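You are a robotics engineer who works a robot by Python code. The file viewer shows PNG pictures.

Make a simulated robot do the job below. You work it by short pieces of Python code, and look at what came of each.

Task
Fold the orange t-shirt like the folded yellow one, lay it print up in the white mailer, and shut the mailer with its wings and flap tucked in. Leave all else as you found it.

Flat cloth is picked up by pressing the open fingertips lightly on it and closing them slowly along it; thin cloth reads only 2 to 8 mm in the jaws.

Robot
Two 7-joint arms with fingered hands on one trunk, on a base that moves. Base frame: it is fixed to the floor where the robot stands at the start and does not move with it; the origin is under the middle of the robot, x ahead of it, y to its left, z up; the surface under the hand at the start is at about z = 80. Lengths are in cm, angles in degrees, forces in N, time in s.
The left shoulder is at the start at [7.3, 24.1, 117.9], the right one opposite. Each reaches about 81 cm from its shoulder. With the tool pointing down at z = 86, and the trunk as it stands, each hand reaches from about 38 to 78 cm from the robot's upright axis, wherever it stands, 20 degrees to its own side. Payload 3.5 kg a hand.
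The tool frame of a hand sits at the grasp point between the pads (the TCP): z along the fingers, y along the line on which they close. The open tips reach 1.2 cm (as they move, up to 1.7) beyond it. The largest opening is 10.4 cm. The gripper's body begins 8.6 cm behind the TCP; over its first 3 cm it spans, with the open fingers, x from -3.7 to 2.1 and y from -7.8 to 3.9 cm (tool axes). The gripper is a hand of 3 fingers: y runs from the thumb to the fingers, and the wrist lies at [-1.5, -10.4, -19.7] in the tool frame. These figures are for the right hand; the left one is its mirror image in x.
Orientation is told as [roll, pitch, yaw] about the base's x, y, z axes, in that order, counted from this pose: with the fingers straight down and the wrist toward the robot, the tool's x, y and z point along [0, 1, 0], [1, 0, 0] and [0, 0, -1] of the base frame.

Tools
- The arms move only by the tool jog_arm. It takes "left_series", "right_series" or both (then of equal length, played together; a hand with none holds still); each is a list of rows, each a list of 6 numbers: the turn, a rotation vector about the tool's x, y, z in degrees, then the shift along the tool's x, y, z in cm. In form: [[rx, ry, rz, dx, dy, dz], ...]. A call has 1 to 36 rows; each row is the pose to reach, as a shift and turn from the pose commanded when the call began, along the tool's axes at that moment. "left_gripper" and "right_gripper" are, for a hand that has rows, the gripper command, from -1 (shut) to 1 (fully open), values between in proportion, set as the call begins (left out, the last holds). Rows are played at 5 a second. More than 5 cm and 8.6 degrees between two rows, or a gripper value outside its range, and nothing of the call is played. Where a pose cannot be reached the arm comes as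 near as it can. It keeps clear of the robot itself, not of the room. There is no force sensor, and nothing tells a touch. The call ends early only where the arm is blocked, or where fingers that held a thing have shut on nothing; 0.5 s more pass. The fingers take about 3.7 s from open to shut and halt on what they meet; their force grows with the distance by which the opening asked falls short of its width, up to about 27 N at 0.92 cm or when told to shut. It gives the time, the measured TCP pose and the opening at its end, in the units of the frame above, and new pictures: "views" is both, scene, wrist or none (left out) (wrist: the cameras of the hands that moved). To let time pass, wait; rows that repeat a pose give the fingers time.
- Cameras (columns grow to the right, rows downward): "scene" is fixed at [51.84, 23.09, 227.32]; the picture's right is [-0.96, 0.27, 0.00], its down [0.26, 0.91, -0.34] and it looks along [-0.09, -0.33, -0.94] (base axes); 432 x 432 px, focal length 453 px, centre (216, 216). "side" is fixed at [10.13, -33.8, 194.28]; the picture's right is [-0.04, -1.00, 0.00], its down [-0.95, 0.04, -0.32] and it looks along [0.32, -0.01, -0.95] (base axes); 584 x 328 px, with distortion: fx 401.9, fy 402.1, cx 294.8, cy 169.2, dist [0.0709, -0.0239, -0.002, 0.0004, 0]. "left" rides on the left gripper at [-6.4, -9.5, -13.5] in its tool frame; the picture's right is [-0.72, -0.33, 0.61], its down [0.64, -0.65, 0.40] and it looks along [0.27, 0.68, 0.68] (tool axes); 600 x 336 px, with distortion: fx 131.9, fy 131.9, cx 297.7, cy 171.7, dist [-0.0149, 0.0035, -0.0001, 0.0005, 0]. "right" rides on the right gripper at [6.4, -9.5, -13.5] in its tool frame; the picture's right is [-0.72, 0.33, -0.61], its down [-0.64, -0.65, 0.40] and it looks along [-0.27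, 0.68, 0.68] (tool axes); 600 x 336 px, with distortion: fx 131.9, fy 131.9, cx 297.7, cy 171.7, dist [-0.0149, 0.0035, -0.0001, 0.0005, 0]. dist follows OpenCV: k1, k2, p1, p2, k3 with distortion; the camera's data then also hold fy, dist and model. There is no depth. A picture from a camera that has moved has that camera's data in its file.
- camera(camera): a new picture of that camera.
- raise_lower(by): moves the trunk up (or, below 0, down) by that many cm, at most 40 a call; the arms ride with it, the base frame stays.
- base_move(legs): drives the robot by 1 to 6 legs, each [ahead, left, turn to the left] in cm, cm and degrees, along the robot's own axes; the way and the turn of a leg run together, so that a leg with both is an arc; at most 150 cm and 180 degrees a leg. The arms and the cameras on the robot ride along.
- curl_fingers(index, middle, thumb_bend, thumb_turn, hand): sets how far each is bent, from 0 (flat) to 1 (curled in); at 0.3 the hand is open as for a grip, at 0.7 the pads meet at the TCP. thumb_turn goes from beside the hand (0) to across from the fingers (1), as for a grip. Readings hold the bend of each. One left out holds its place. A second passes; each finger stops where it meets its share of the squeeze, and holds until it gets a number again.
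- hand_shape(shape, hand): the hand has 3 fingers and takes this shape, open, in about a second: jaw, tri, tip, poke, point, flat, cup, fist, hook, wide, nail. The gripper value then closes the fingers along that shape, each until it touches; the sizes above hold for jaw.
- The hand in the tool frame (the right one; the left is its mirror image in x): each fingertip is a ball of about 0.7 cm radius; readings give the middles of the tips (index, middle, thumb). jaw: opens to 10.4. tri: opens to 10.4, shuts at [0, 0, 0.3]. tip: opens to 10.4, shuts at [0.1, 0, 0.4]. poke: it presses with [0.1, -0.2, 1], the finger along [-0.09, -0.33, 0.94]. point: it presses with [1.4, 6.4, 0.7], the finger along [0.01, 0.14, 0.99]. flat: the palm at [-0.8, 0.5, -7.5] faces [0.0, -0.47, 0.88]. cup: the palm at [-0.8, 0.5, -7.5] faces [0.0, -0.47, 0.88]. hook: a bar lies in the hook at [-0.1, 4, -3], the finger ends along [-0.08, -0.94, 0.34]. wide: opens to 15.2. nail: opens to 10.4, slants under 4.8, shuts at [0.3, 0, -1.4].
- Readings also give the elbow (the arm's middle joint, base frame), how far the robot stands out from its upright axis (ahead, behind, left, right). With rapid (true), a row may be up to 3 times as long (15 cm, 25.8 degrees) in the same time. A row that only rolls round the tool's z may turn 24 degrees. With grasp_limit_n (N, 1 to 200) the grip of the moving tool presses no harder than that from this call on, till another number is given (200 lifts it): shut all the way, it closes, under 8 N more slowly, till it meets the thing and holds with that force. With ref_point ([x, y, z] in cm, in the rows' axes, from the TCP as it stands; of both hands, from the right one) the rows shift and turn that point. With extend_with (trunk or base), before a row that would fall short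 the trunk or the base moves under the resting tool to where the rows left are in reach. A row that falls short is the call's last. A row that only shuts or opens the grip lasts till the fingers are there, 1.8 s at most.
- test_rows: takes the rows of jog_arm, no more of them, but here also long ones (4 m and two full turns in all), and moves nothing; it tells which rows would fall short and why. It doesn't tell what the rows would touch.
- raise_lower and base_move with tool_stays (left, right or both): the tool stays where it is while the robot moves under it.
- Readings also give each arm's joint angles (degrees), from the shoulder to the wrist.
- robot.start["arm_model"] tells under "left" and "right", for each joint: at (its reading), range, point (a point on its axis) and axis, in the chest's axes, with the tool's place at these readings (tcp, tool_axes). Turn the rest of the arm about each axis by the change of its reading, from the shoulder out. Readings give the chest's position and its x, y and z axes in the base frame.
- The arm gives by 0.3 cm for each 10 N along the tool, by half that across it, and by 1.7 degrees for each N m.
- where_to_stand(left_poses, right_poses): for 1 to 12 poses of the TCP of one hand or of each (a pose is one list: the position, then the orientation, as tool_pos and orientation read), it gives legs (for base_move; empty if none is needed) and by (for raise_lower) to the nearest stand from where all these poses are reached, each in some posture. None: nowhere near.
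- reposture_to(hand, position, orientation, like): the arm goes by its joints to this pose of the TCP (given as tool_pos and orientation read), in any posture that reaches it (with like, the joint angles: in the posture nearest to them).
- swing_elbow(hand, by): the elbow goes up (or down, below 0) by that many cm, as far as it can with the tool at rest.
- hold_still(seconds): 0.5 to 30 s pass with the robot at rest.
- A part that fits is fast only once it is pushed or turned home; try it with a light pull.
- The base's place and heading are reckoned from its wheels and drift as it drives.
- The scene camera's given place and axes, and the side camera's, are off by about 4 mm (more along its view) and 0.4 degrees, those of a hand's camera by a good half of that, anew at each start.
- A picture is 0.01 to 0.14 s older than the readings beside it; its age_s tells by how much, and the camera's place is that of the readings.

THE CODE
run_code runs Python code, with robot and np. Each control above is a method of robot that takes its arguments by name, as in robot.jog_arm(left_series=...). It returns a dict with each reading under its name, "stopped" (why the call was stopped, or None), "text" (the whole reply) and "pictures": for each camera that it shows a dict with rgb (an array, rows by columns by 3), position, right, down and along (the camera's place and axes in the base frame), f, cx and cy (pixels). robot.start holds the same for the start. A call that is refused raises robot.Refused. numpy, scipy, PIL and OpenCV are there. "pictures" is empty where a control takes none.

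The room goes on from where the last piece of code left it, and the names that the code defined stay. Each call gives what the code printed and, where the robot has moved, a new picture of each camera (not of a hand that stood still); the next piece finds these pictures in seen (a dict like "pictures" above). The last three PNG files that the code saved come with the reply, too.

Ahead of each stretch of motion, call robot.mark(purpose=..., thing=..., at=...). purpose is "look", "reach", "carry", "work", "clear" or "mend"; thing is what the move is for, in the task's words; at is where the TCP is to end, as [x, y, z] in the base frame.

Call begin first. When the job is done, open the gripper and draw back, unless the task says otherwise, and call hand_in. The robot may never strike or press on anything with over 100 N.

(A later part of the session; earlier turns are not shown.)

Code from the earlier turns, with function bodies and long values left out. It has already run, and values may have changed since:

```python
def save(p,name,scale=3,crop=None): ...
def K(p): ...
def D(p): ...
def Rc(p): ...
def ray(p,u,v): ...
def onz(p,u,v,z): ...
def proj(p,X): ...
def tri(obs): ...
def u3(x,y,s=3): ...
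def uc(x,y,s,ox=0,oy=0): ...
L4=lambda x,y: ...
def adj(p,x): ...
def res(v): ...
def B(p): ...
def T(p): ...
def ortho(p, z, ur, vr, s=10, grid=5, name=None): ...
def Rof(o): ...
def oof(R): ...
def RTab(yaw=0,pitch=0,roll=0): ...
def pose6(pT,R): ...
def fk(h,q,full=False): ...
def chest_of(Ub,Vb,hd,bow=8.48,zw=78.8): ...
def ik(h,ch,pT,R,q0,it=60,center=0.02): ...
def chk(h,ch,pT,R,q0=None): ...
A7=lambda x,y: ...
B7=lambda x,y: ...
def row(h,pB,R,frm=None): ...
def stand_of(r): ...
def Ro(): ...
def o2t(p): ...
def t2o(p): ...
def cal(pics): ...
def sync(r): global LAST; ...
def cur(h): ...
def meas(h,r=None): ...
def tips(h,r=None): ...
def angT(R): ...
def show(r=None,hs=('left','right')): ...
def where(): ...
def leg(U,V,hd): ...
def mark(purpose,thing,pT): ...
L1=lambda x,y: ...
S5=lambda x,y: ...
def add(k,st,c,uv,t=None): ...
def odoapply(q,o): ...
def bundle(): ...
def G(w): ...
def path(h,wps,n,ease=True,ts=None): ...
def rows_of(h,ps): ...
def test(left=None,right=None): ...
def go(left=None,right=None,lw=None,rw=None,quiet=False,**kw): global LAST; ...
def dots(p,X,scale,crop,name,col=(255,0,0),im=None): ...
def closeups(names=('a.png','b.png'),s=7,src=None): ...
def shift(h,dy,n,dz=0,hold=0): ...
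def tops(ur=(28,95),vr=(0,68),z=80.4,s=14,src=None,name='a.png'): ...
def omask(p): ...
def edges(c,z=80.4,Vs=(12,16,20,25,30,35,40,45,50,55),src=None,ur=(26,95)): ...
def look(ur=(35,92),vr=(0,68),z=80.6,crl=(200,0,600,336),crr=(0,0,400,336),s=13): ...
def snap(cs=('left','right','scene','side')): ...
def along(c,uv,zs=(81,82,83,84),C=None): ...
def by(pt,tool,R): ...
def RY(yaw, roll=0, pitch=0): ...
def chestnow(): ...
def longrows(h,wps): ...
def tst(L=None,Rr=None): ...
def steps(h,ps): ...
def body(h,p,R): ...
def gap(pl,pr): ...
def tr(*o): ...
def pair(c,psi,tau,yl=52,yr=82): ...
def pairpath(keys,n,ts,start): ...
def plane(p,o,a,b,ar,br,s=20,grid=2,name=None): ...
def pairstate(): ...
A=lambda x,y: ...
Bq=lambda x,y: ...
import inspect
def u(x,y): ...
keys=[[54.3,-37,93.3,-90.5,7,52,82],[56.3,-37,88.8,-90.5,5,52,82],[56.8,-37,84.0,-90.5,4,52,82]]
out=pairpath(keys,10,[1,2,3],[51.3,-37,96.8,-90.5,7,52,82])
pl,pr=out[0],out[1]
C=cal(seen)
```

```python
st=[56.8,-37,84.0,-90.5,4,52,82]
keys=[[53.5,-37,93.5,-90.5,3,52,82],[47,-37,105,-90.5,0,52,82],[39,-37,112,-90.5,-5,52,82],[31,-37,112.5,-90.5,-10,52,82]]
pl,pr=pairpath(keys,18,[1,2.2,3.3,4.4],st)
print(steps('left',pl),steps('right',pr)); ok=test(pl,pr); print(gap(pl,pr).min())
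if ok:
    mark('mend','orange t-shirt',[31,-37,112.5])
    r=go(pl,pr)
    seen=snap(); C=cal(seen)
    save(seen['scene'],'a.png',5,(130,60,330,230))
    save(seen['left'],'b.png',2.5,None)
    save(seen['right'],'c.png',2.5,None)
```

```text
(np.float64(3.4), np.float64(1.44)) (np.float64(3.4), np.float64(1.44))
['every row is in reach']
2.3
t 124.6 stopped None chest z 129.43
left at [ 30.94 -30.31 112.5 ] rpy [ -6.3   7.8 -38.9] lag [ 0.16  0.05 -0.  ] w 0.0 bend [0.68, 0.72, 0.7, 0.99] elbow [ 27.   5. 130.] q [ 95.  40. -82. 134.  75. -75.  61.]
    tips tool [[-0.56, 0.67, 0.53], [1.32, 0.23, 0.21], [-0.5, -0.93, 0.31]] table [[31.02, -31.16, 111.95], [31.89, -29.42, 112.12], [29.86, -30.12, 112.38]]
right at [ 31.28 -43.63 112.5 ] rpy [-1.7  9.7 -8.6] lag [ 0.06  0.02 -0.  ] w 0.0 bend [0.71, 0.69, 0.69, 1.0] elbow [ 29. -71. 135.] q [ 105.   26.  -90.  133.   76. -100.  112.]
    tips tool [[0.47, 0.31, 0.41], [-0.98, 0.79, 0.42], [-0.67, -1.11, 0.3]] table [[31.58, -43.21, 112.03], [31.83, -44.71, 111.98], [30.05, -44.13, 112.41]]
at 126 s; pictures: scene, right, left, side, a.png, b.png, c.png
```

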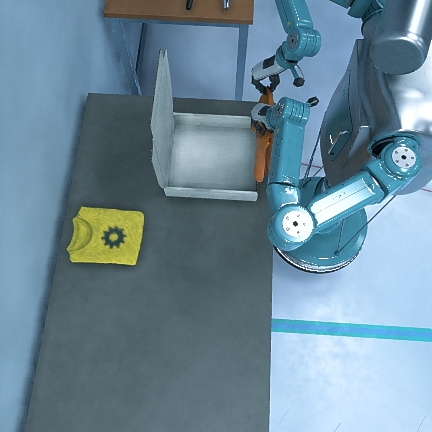

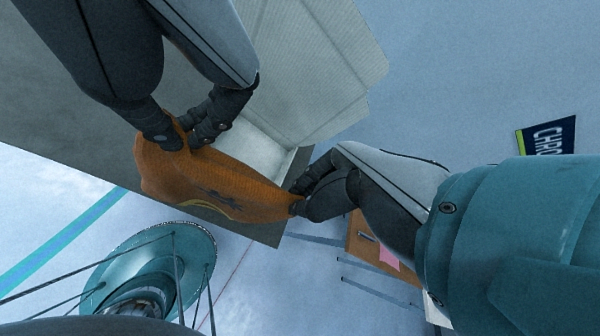

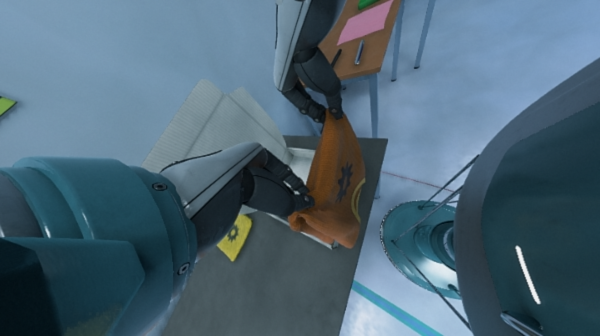

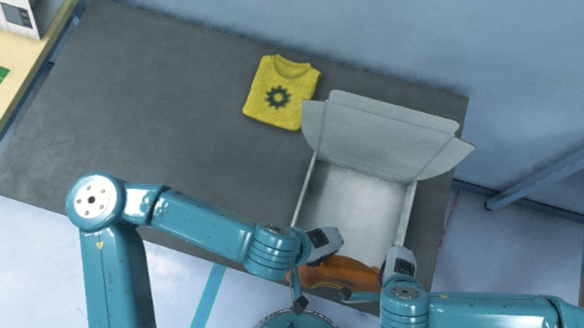

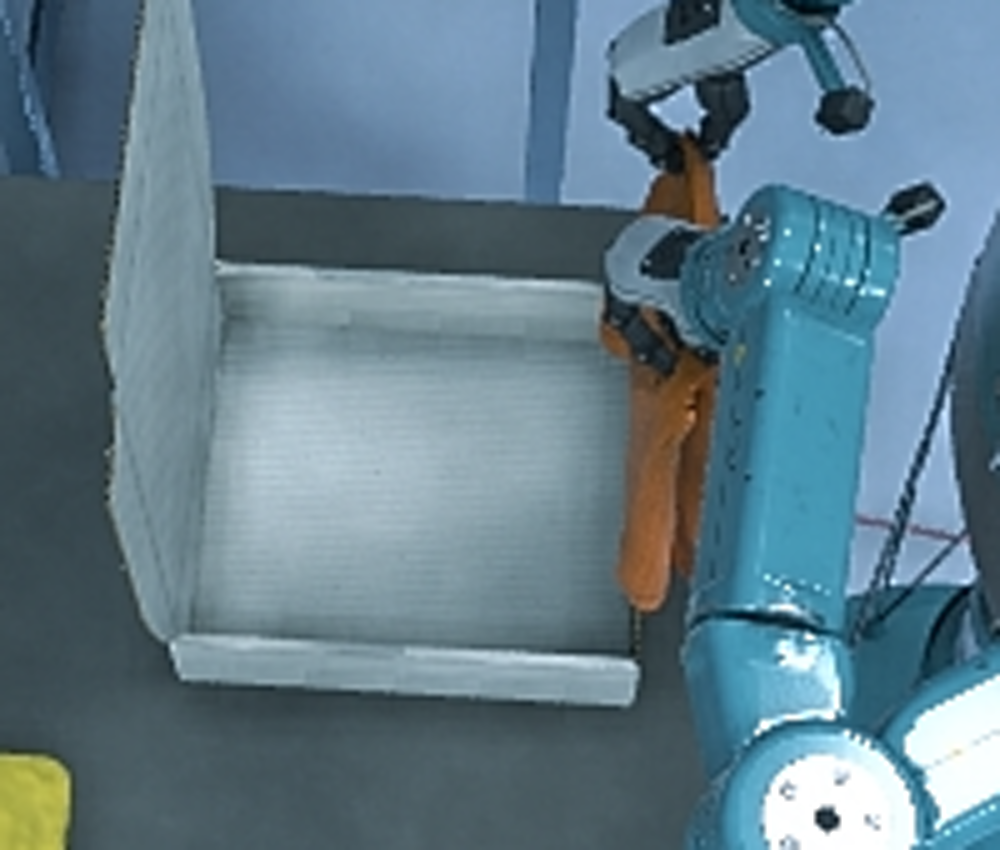

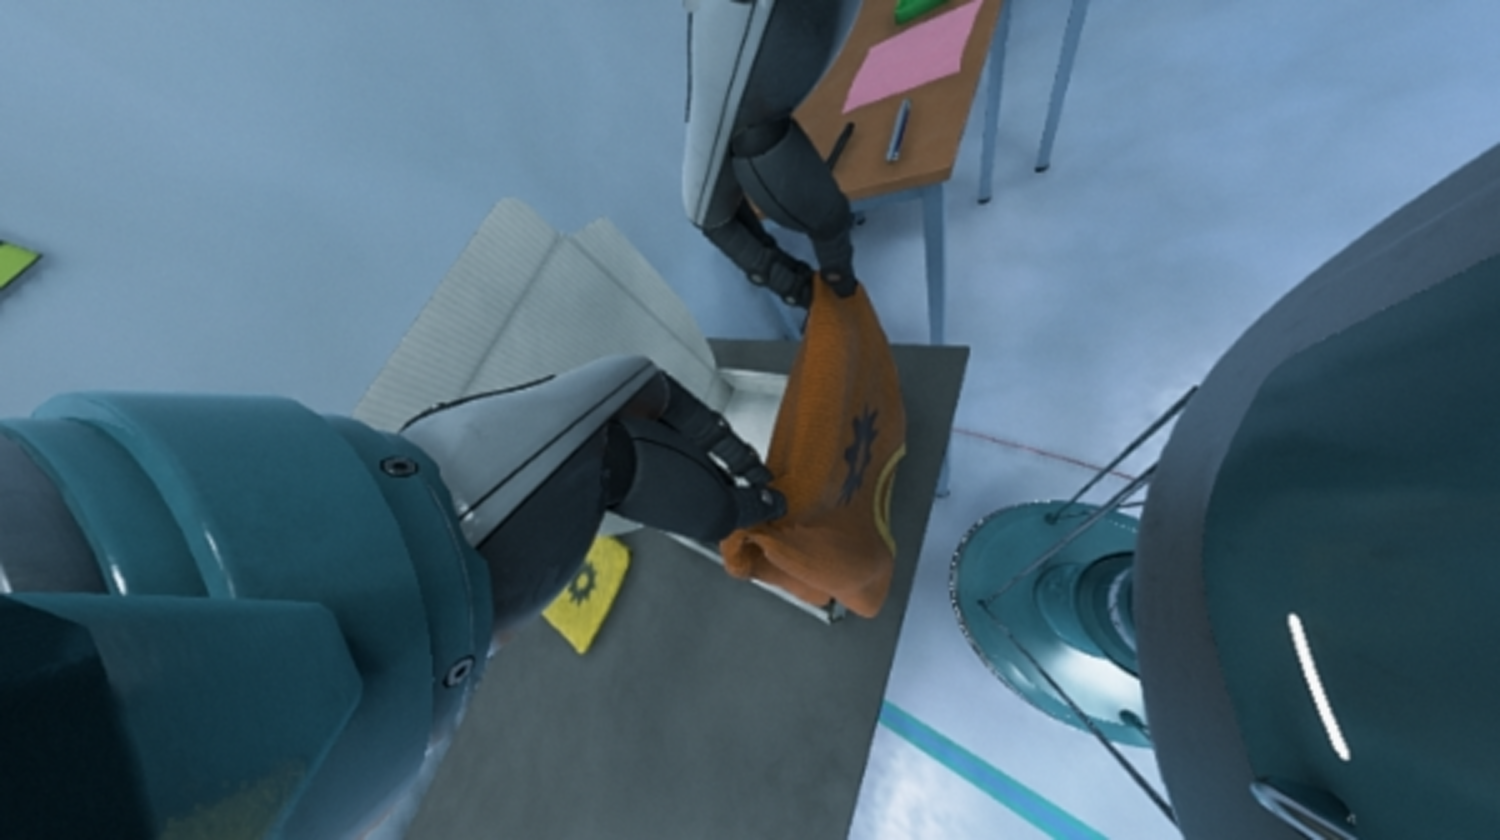

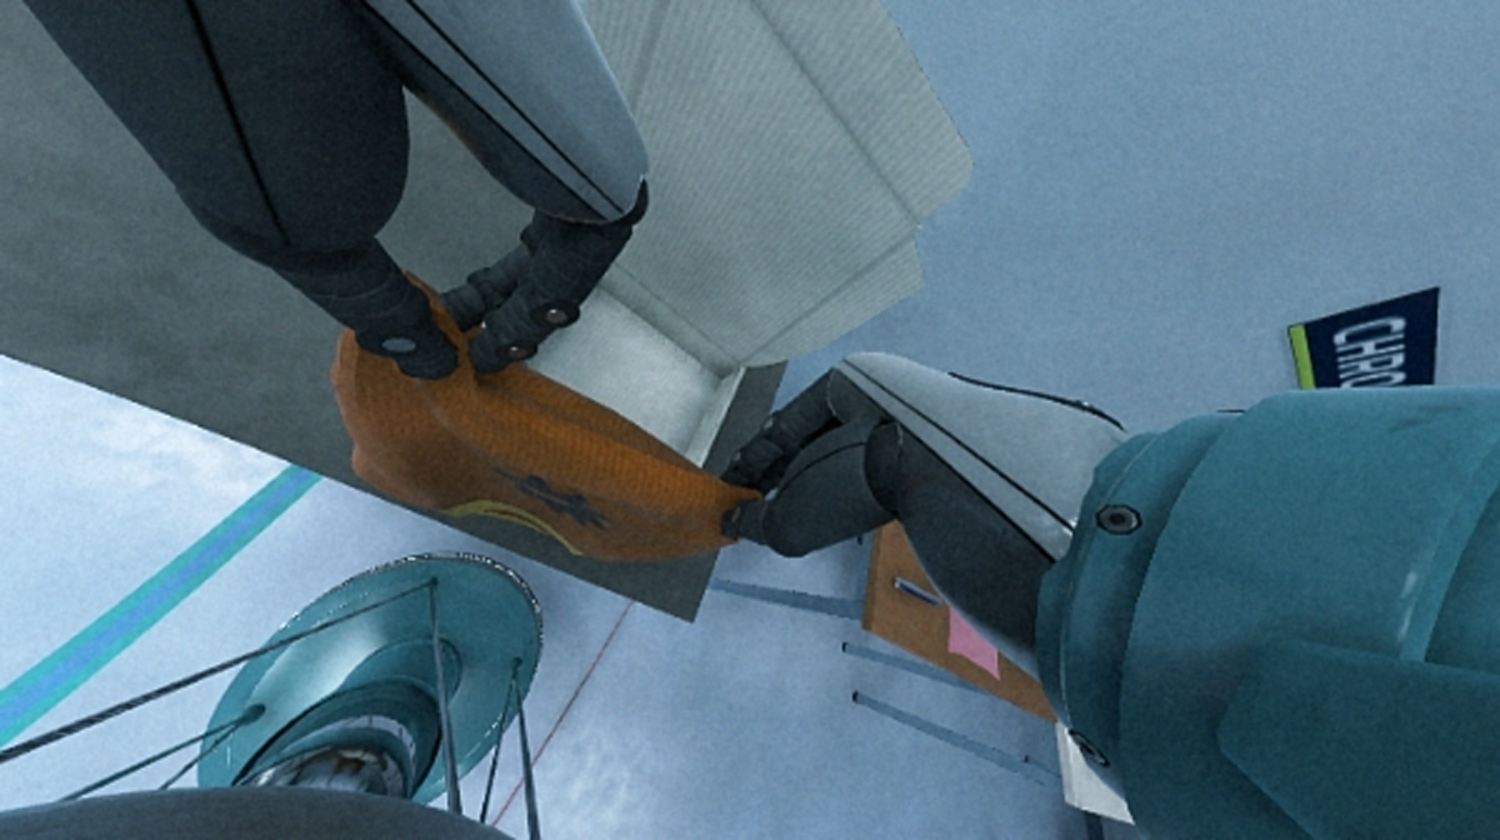

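```python
print('hem L',tr(('scene',(130+648/5-.4,60+608/5-.4)),('left',u(818,604))))
for n,uv in [('hemL',(130+648/5-.4,60+608/5-.4)),('hemL+',(130+620/5-.4,60+580/5-.4)),('hemR+',(130+601/5-.4,60+330/5-.4)),('mid+',(130+630/5-.4,60+420/5-.4)),('topL',(130+680/5-.4,60+570/5-.4))]:
    print(n); along('scene',uv,(88,90,92,94),C=C)
print('gear',tr(('left',u(860,455)),('right',u(555,500))))
print('collarR',tr(('left',u(905,450)),('right',u(582,554))))
print('collarL',tr(('left',u(894,552)),('right',u(443,513))))
print('shL',tr(('left',u(872,616)),('right',u(352,470))))
save(seen['side'],'a.png',7,(260,220,440,328))
save(seen['left'],'b.png',8,(270,160,390,260))
```

```text
hem L (array([ 31.42, -23.3 ,  91.98]), [0.2, 0.2])
hemL
scene [259.2 181.2] [[31.0, -25.0, 88.0], [31.1, -24.1, 90.0], [31.3, -23.2, 92.0], [31.4, -22.3, 94.0]]
hemL+
scene [253.6 175.6] [[32.9, -27.0, 88.0], [33.0, -26.0, 90.0], [33.1, -25.1, 92.0], [33.3, -24.1, 94.0]]
hemR+
scene [249.8 125.6] [[34.9, -46.3, 88.0], [35.0, -45.1, 90.0], [35.1, -43.8, 92.0], [35.2, -42.6, 94.0]]
mid+
scene [255.6 143.6] [[32.6, -39.2, 88.0], [32.8, -38.1, 90.0], [32.9, -37.0, 92.0], [33.0, -35.9, 94.0]]
topL
scene [265.6 173.6] [[28.9, -28.0, 88.0], [29.1, -27.0, 90.0], [29.2, -26.0, 92.0], [29.4, -25.1, 94.0]]
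gear (array([ 28.83, -36.65, 102.38]), [0.29, 0.29])
collarR (array([ 27.26, -41.35,  92.05]), [0.64, 0.64])
collarL (array([ 25.82, -30.86,  93.68]), [0.3, 0.3])
shL (array([ 26.1 , -25.11,  94.41]), [0.27, 0.27])
at 126 s; pictures: a.png, b.png
```

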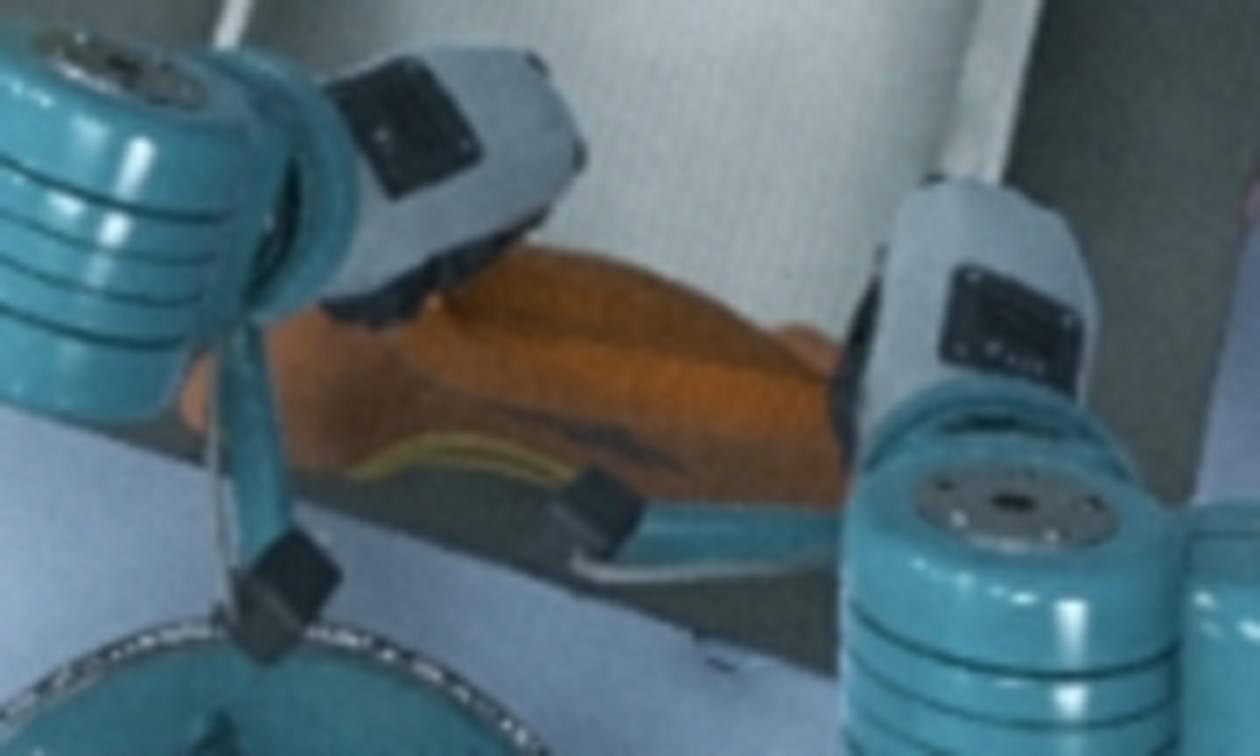

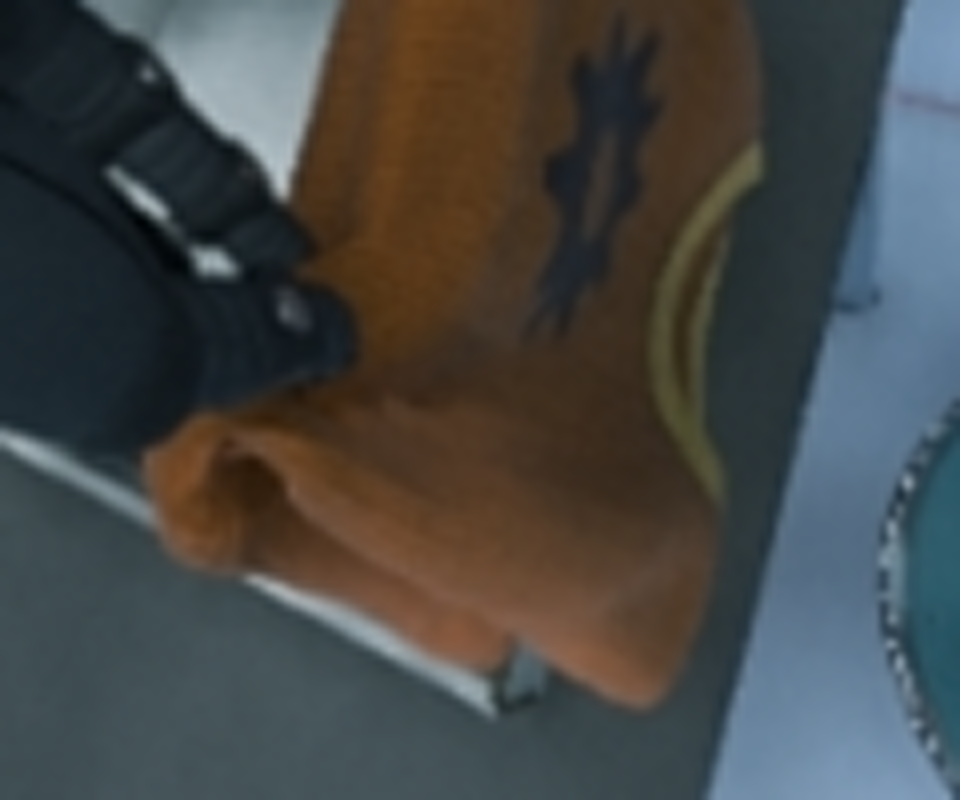

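```python
print('hem R',tr(('scene',(130+603/5-.4,60+335/5-.4)),('side',(260+800/7-.4,220+330/7-.4))))
st=[31,-37,112.5,-90.5,-10,52,82]
keys=[[25.8,-37.6,110.0,-90.5,-16,52,82],[25.3,-37.8,104.5,-90.5,-16,52,82],[30.5,-37.8,100.8,-90.5,-13,52,82],[38,-37.8,98.0,-90.5,-10,52,82],[44.5,-37.8,92.0,-90.5,-6,52,82]]
pl,pr=pairpath(keys,18,[1,2,3,4,5],st)
print(steps('left',pl),steps('right',pr)); ok=test(pl,pr); print(gap(pl,pr).min())
```

```text
hem R (array([ 35.22, -44.38,  90.78]), [0.39, 0.39])
(np.float64(2.67), np.float64(1.69)) (np.float64(2.67), np.float64(1.69))
['every row is in reach']
2.3
at 128 s; pictures: scene, side
```

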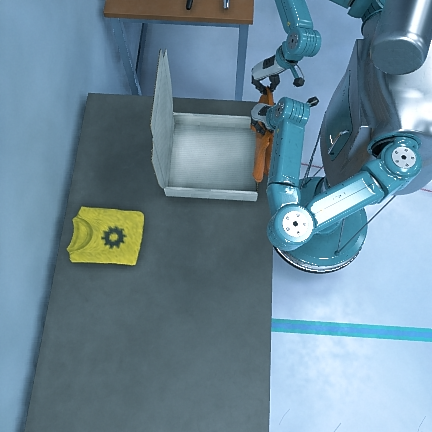

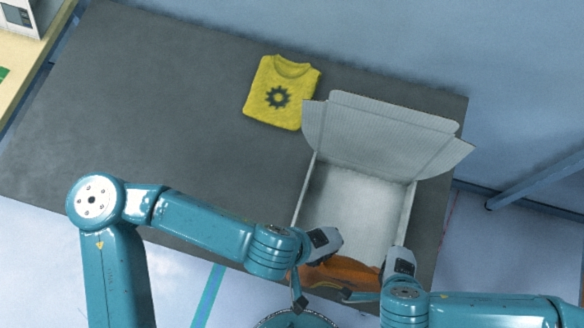

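```python
mark('carry','orange t-shirt',[44.5,-37.8,92.0])
r=go(pl,pr)
seen=snap(); C=cal(seen)
tops(ur=(20,68),vr=(-58,-14),z=86,s=16,name='a.png')
save(seen['left'],'b.png',2.5,None)
save(seen['right'],'c.png',2.5,None)
```

```text
t 131.7 stopped None chest z 129.2
left at [ 44.39 -31.07  91.96] rpy [ -3.8   4.8 -38.6] lag [ 0.11  0.09 -0.04] w 0.0 bend [0.68, 0.72, 0.7, 0.99] elbow [ 28.   1. 120.] q [ 74.  31. -96.  98.  52. -49.  42.]
    tips tool [[-0.56, 0.67, 0.53], [1.32, 0.23, 0.21], [-0.44, -0.73, 0.23]] table [[44.51, -31.93, 91.41], [45.36, -30.18, 91.64], [43.53, -30.96, 91.82]]
right at [ 44.7  -44.4   92.03] rpy [-0.8  6.  -8.4] lag [-0.02  0.04  0.03] w 0.0 bend [0.71, 0.69, 0.69, 1.0] elbow [ 30. -69. 123.] q [  84.   23. -109.  101.   43.  -73.  100.]
    tips tool [[0.47, 0.31, 0.41], [-1.02, 0.86, 0.35], [-0.67, -1.11, 0.3]] table [[45.03, -43.98, 91.58], [45.36, -45.54, 91.61], [43.48, -44.91, 91.86]]
at 133 s; pictures: scene, right, left, side, a.png, b.png, c.png
```

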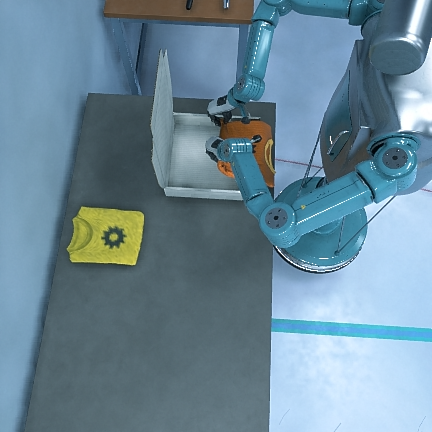

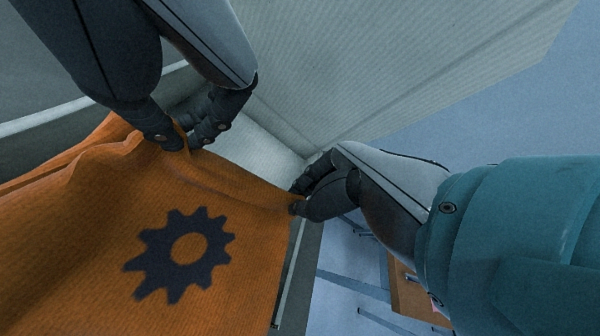

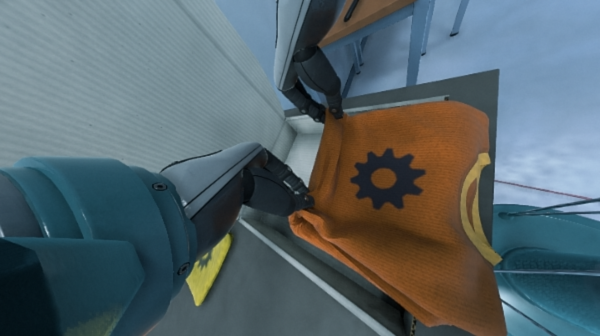

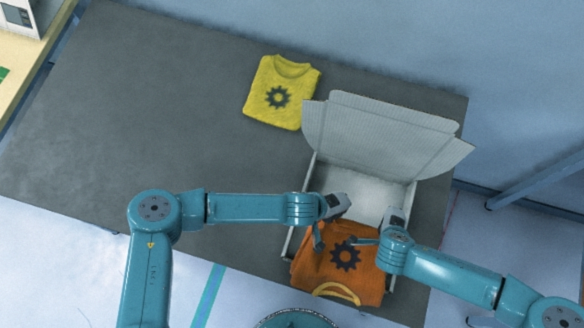

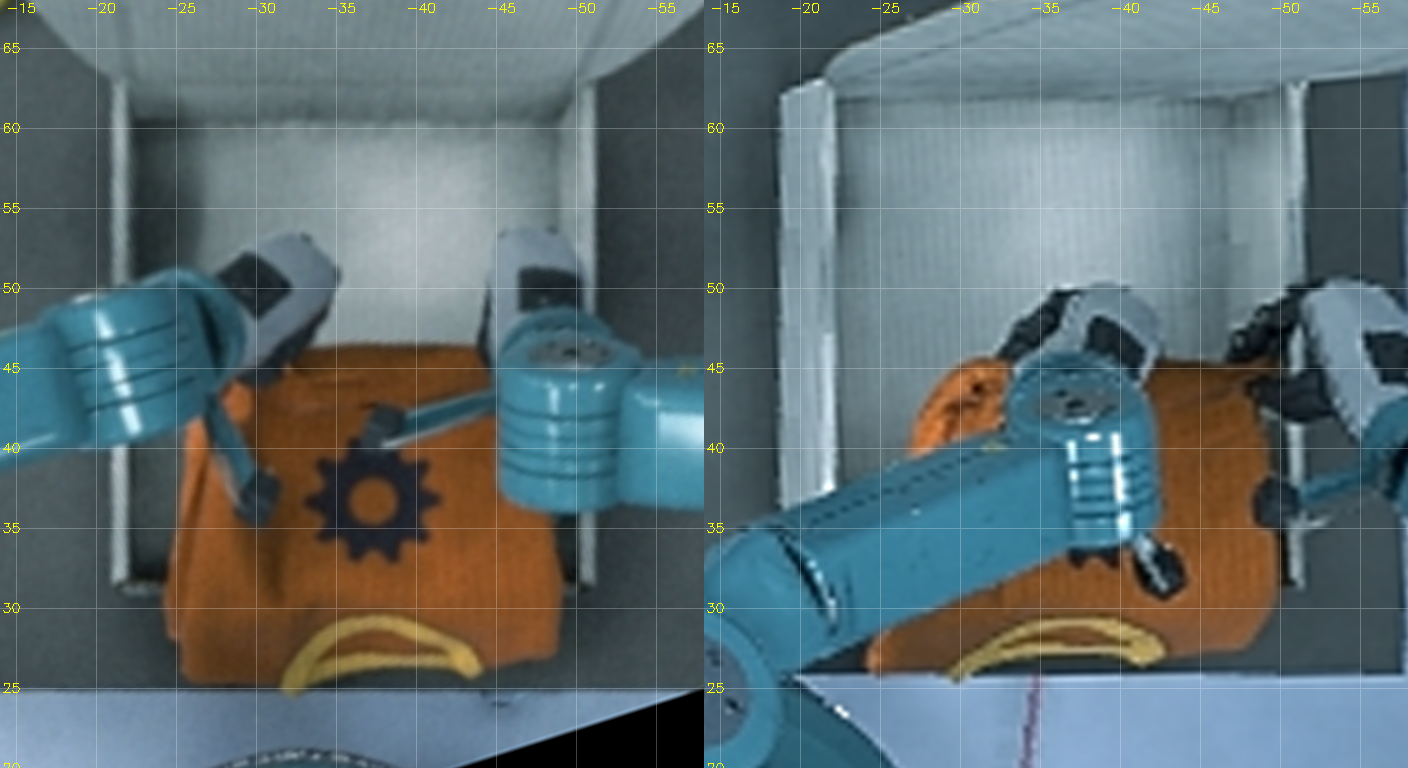

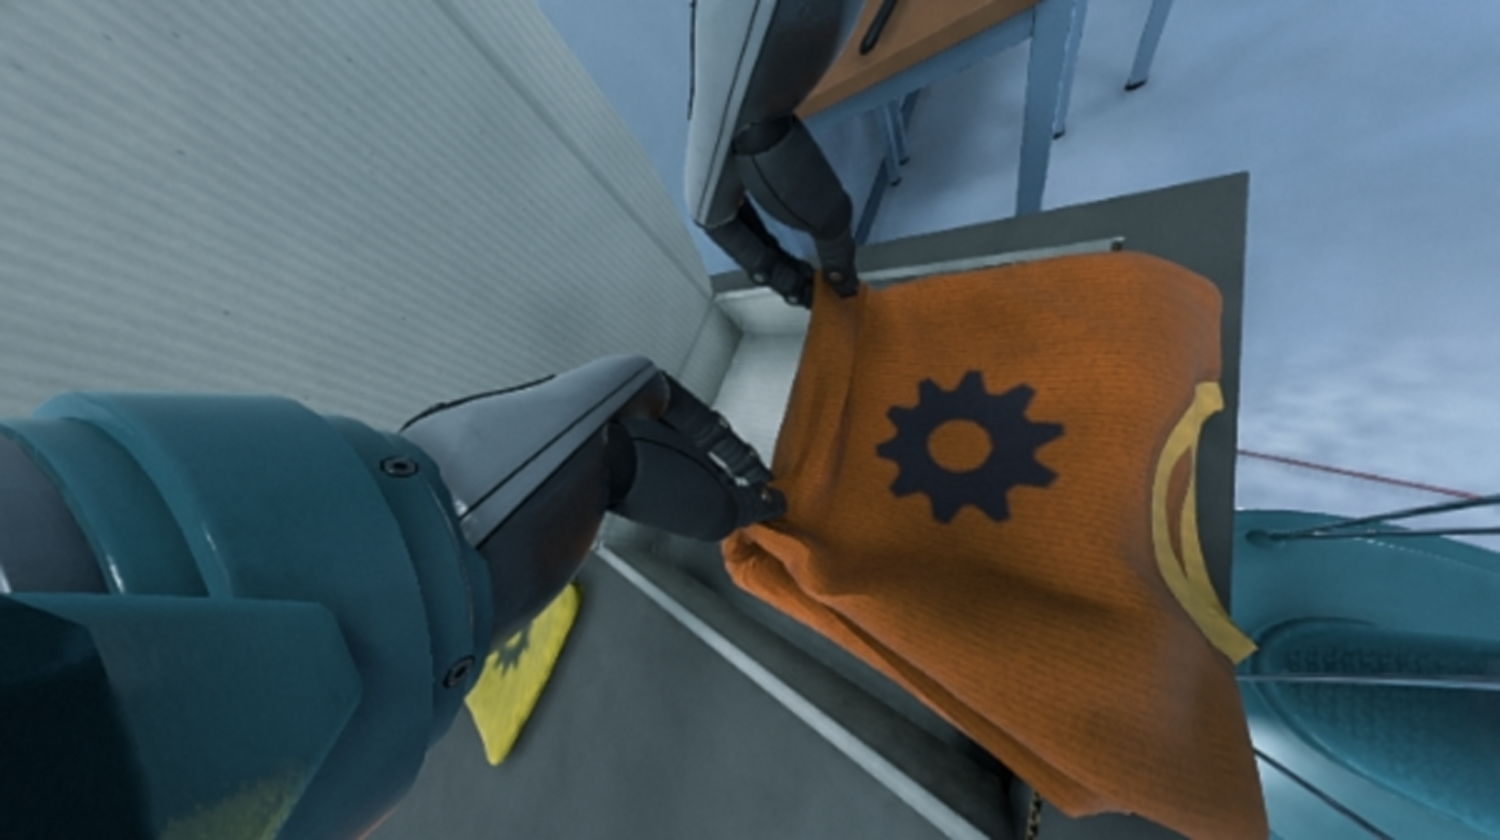

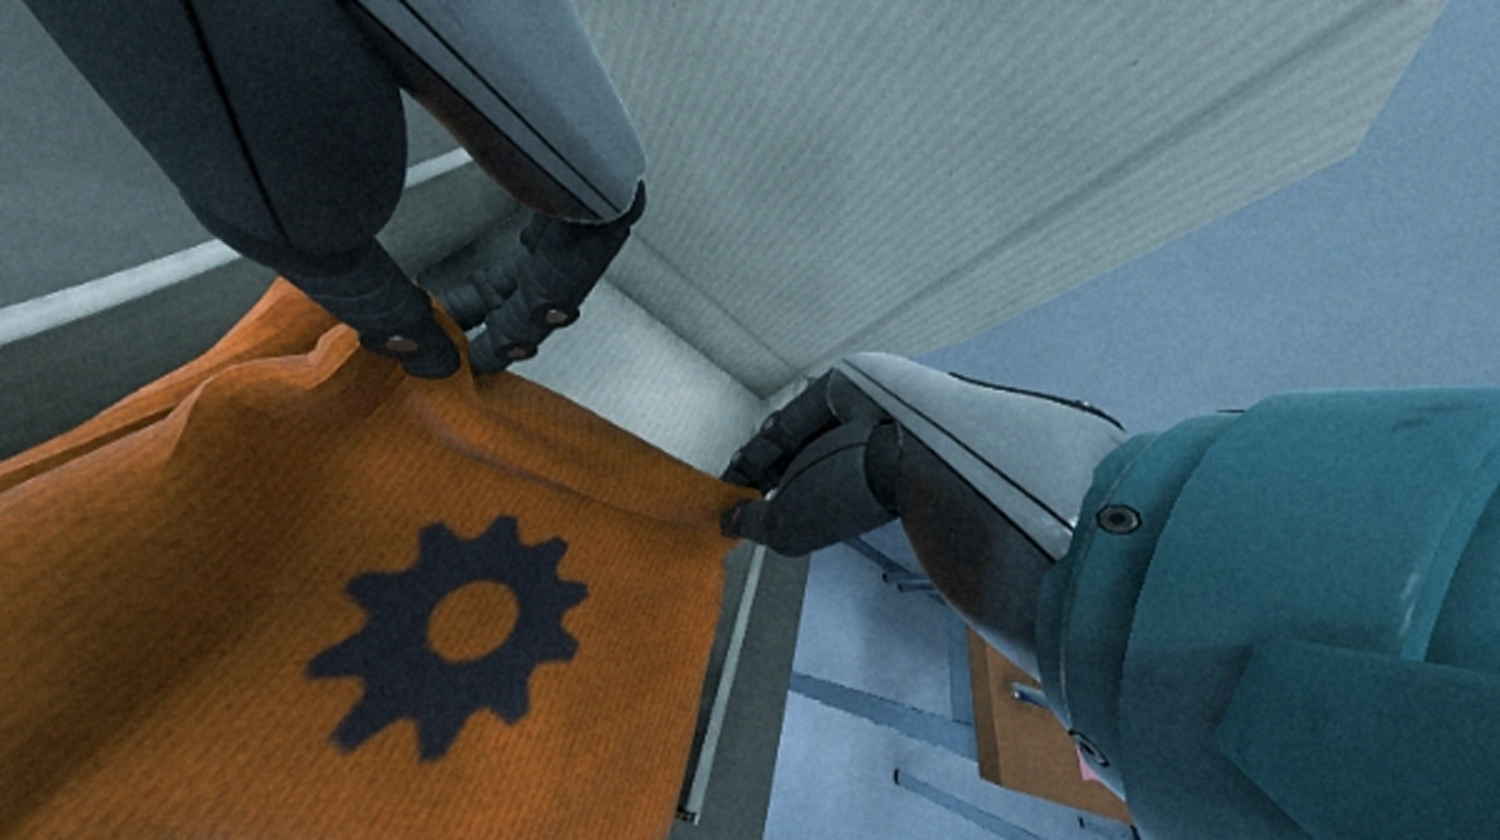

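```python
st=[44.5,-37.8,92.0,-90.5,-6,52,82]
keys=[[50,-37.6,87.8,-90.5,-3,52,82],[54,-37.5,85.2,-90.5,1,52,82],[57.2,-37.5,84.0,-90.5,5,52,82]]
pl,pr=pairpath(keys,11,[1.2,2.1,3],st)
print(steps('left',pl),steps('right',pr))
mark('carry','orange t-shirt',[57.2,-37.5,84.0])
r=go(pl,pr)
seen=snap(); C=cal(seen)
tops(ur=(24,72),vr=(-58,-14),z=82,s=16,name='a.png')
save(seen['left'],'b.png',2.5,None)
save(seen['right'],'c.png',2.5,None)
```

```text
(np.float64(1.91), np.float64(1.6)) (np.float64(1.91), np.float64(1.6))
t 136.5 stopped None chest z 129.24
left at [ 57.03 -30.85  84.03] rpy [  3.1  -3.7 -38.7] lag [0.05 0.   0.03] w 0.0 bend [0.68, 0.72, 0.7, 0.99] elbow [ 29.  -8. 116.] q [ 68.  14. -97.  54.  61. -25.  17.]
    tips tool [[-0.57, 0.82, 0.57], [1.32, 0.23, 0.21], [-0.44, -0.73, 0.23]] table [[57.36, -31.81, 83.48], [58.05, -29.96, 83.91], [56.21, -30.74, 83.73]]
right at [ 57.33 -44.11  83.98] rpy [ 0.8 -4.7 -8.6] lag [-0.09  0.03 -0.02] w 0.0 bend [0.71, 0.68, 0.69, 1.0] elbow [ 29. -62. 117.] q [  73.    8. -112.   58.   33.  -50.   95.]
    tips tool [[0.47, 0.31, 0.41], [-1.04, 0.96, 0.5], [-0.71, -1.01, 0.3]] table [[57.74, -43.69, 83.6], [58.17, -45.28, 83.55], [56.26, -44.66, 83.59]]
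at 137 s; pictures: scene, right, left, side, a.png, b.png, c.png
```

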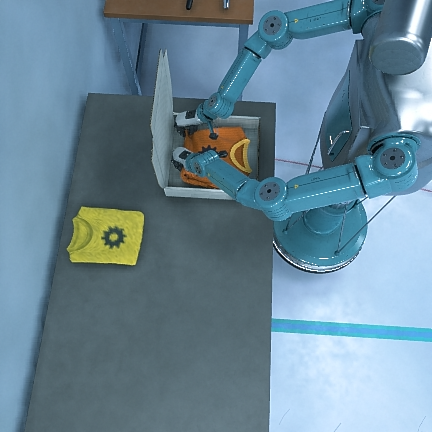

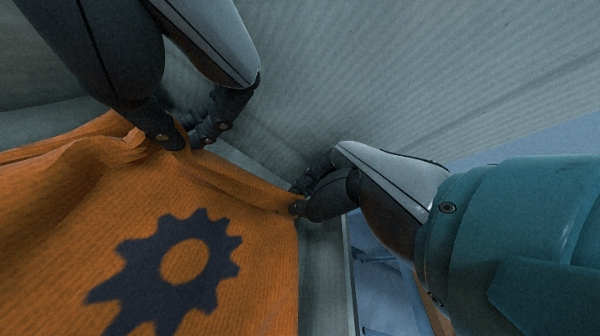

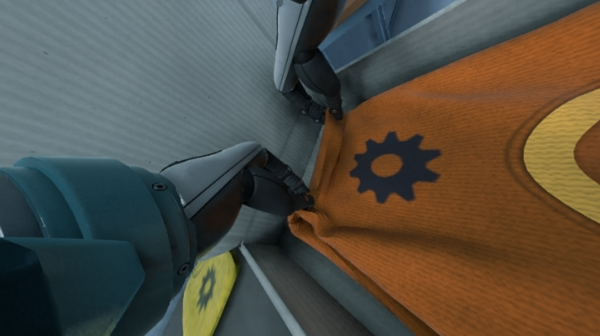

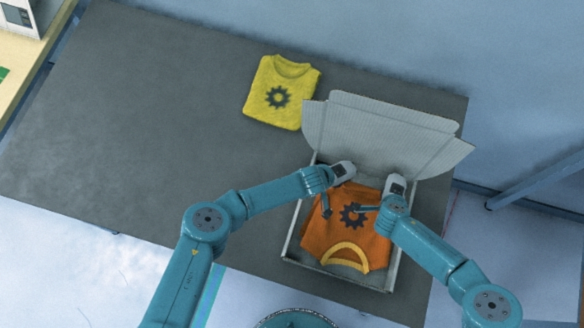

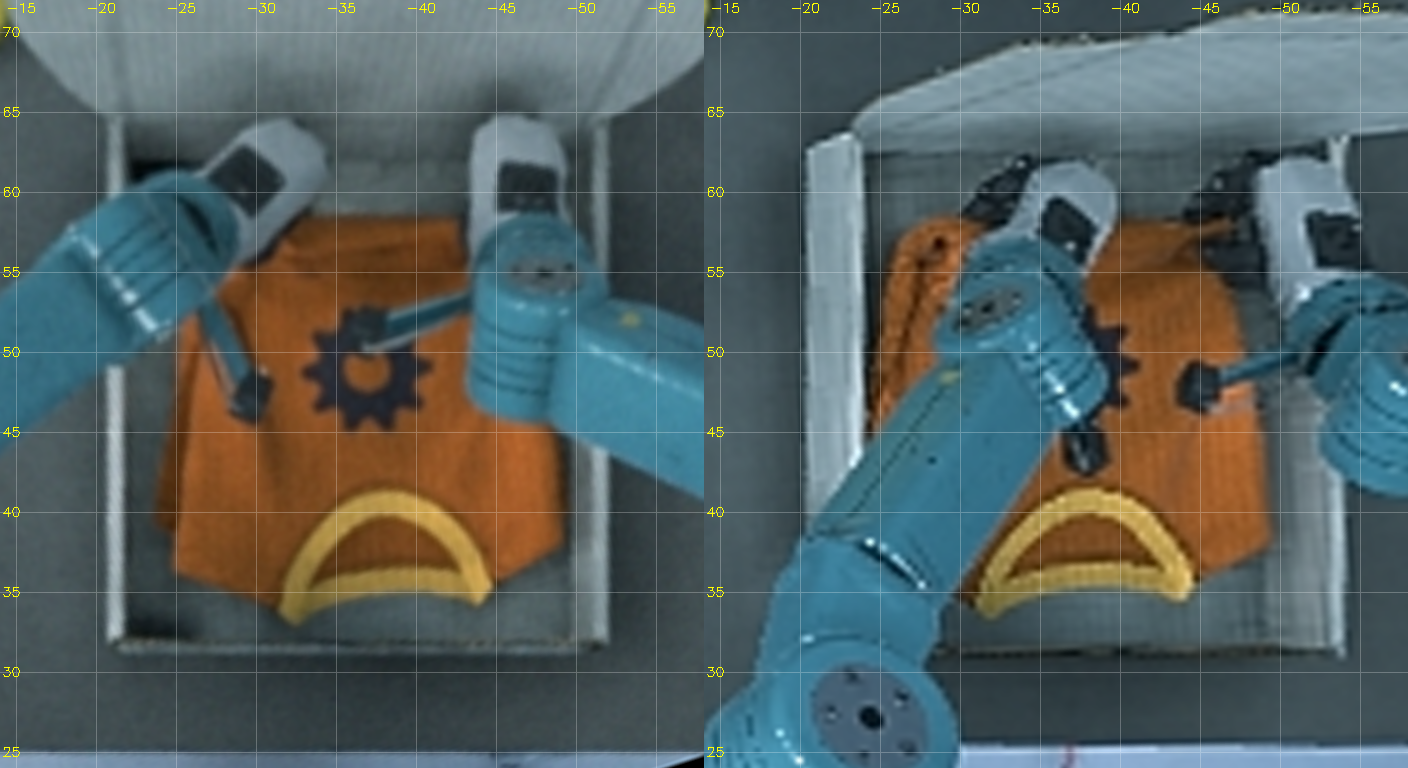

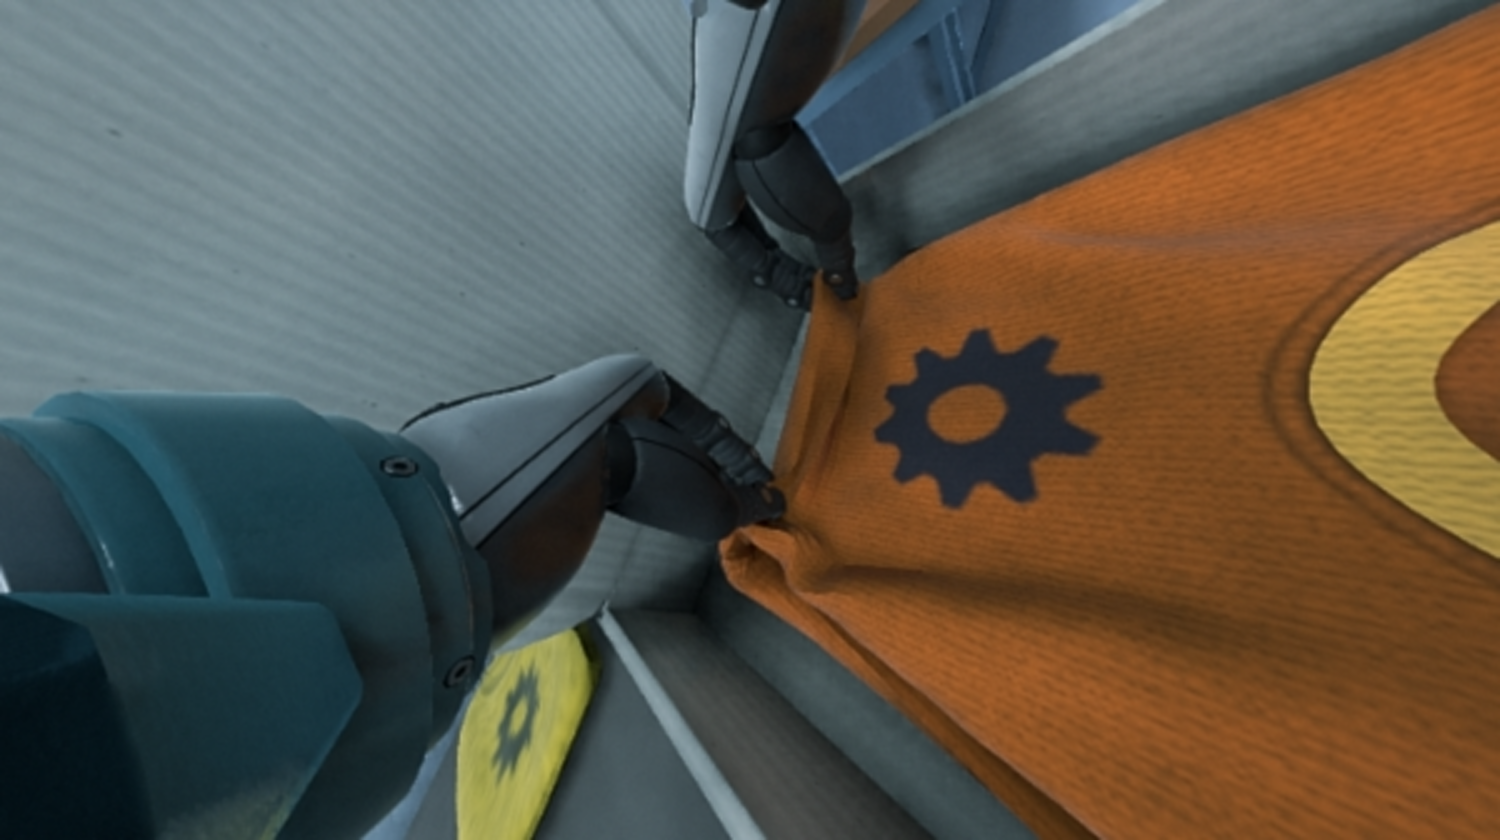

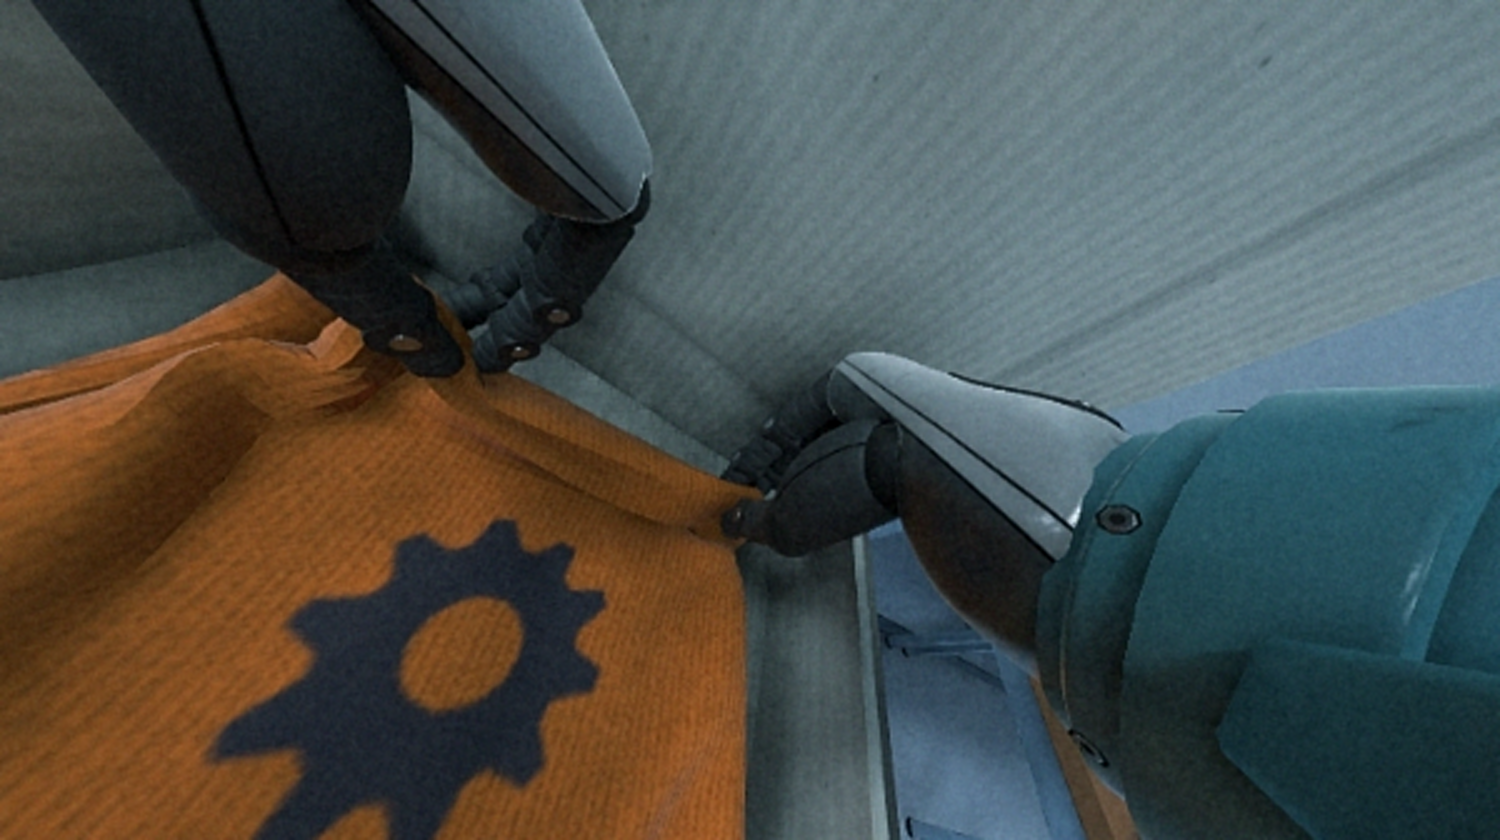

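```python
from PIL import Image
a=ortho(C['side'],82,(28,64),(-54,-18),s=18,grid=2)
b=ortho(C['side'],82,(64,100),(-23,13),s=18,grid=2)
print(type(a))
A=np.array(a);Bb=np.array(b)
Image.fromarray(np.hstack([A,Bb])).save('a.png')
print(where())
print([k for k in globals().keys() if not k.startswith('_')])
```

```text
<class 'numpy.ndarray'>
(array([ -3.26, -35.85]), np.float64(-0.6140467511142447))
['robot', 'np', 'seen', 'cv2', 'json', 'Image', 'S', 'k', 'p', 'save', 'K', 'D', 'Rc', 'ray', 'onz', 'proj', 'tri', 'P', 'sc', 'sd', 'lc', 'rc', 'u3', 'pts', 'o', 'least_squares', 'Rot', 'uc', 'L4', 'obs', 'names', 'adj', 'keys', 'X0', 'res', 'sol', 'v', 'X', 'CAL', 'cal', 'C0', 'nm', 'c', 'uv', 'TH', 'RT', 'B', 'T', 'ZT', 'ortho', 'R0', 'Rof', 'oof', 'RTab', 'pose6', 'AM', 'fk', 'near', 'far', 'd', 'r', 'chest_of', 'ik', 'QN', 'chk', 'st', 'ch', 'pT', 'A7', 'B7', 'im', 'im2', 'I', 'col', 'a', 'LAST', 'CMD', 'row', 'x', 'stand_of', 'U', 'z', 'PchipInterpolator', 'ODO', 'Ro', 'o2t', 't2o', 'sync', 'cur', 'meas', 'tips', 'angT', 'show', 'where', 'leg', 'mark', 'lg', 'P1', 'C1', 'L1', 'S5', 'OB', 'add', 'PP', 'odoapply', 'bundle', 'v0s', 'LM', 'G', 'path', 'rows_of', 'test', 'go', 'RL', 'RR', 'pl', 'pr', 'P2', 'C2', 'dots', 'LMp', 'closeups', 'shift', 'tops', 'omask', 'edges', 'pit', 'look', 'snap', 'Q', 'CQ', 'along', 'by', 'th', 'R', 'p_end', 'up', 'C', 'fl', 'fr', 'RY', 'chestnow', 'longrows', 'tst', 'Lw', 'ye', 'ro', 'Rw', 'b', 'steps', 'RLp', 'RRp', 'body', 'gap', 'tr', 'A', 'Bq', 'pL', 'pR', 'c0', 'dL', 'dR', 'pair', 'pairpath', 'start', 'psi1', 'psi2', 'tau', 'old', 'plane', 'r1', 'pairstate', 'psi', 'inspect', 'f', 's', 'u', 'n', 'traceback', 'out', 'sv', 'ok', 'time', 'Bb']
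at 137 s; pictures: a.png
```

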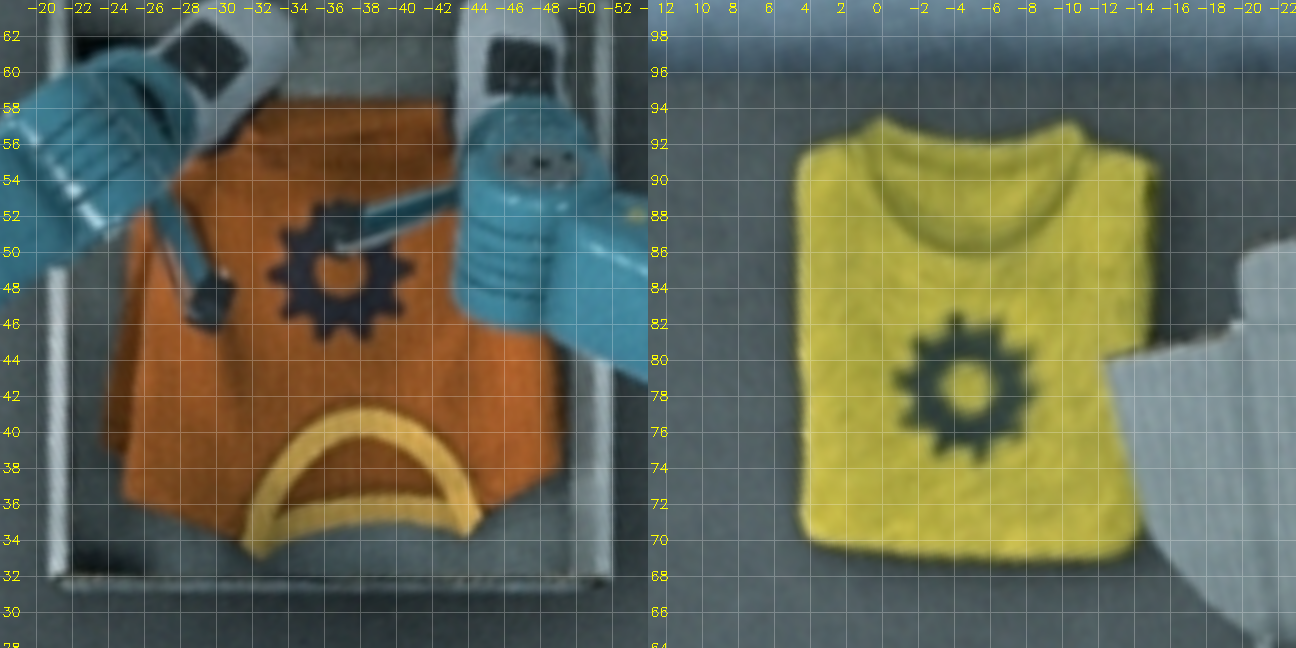

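```python
st=[57.2,-37.5,84.0,-90.5,5,52,82]
keys=[[54,-37.5,93.5,-90.5,3,52,82],[49,-37.3,105,-90.5,0,52,82],[47,-36.5,116,-90.5,-2,52,82]]
pl,pr=pairpath(keys,14,[1,2.2,3.3],st)
print(steps('left',pl),steps('right',pr))
mark('mend','orange t-shirt',[47,-36.5,116])
r=go(pl,pr)
print(leg(2,26,0))
```

```text
(np.float64(3.12), np.float64(0.78)) (np.float64(3.12), np.float64(0.78))
t 139.7 stopped None chest z 129.24
left at [ 46.81 -29.84 116.04] rpy [ -1.1   1.4 -38.6] lag [0.03 0.02 0.04] w 0.0 bend [0.68, 0.72, 0.7, 0.99] elbow [ 28.   3. 132.] q [100.  35. -85. 104.  78. -67.  35.]
    tips tool [[-0.57, 0.82, 0.57], [1.32, 0.23, 0.21], [-0.44, -0.73, 0.23]] table [[47.07, -30.79, 115.46], [47.8, -28.95, 115.8], [45.96, -29.72, 115.84]]
right at [ 47.13 -43.1  116.06] rpy [-0.3  1.9 -8.5] lag [-0.09  0.04  0.06] w 0.0 bend [0.71, 0.68, 0.69, 1.0] elbow [ 29. -70. 136.] q [109.  24. -94. 104.  68. -88.  88.]
    tips tool [[0.47, 0.31, 0.41], [-1.01, 0.86, 0.37], [-0.78, -1.1, 0.31]] table [[47.49, -42.68, 115.64], [47.82, -44.22, 115.67], [45.92, -43.71, 115.79]]
[4.931748806273346, 61.880250129805674, 0.6140467511142447]
at 140 s; pictures: scene, right, left, side
```

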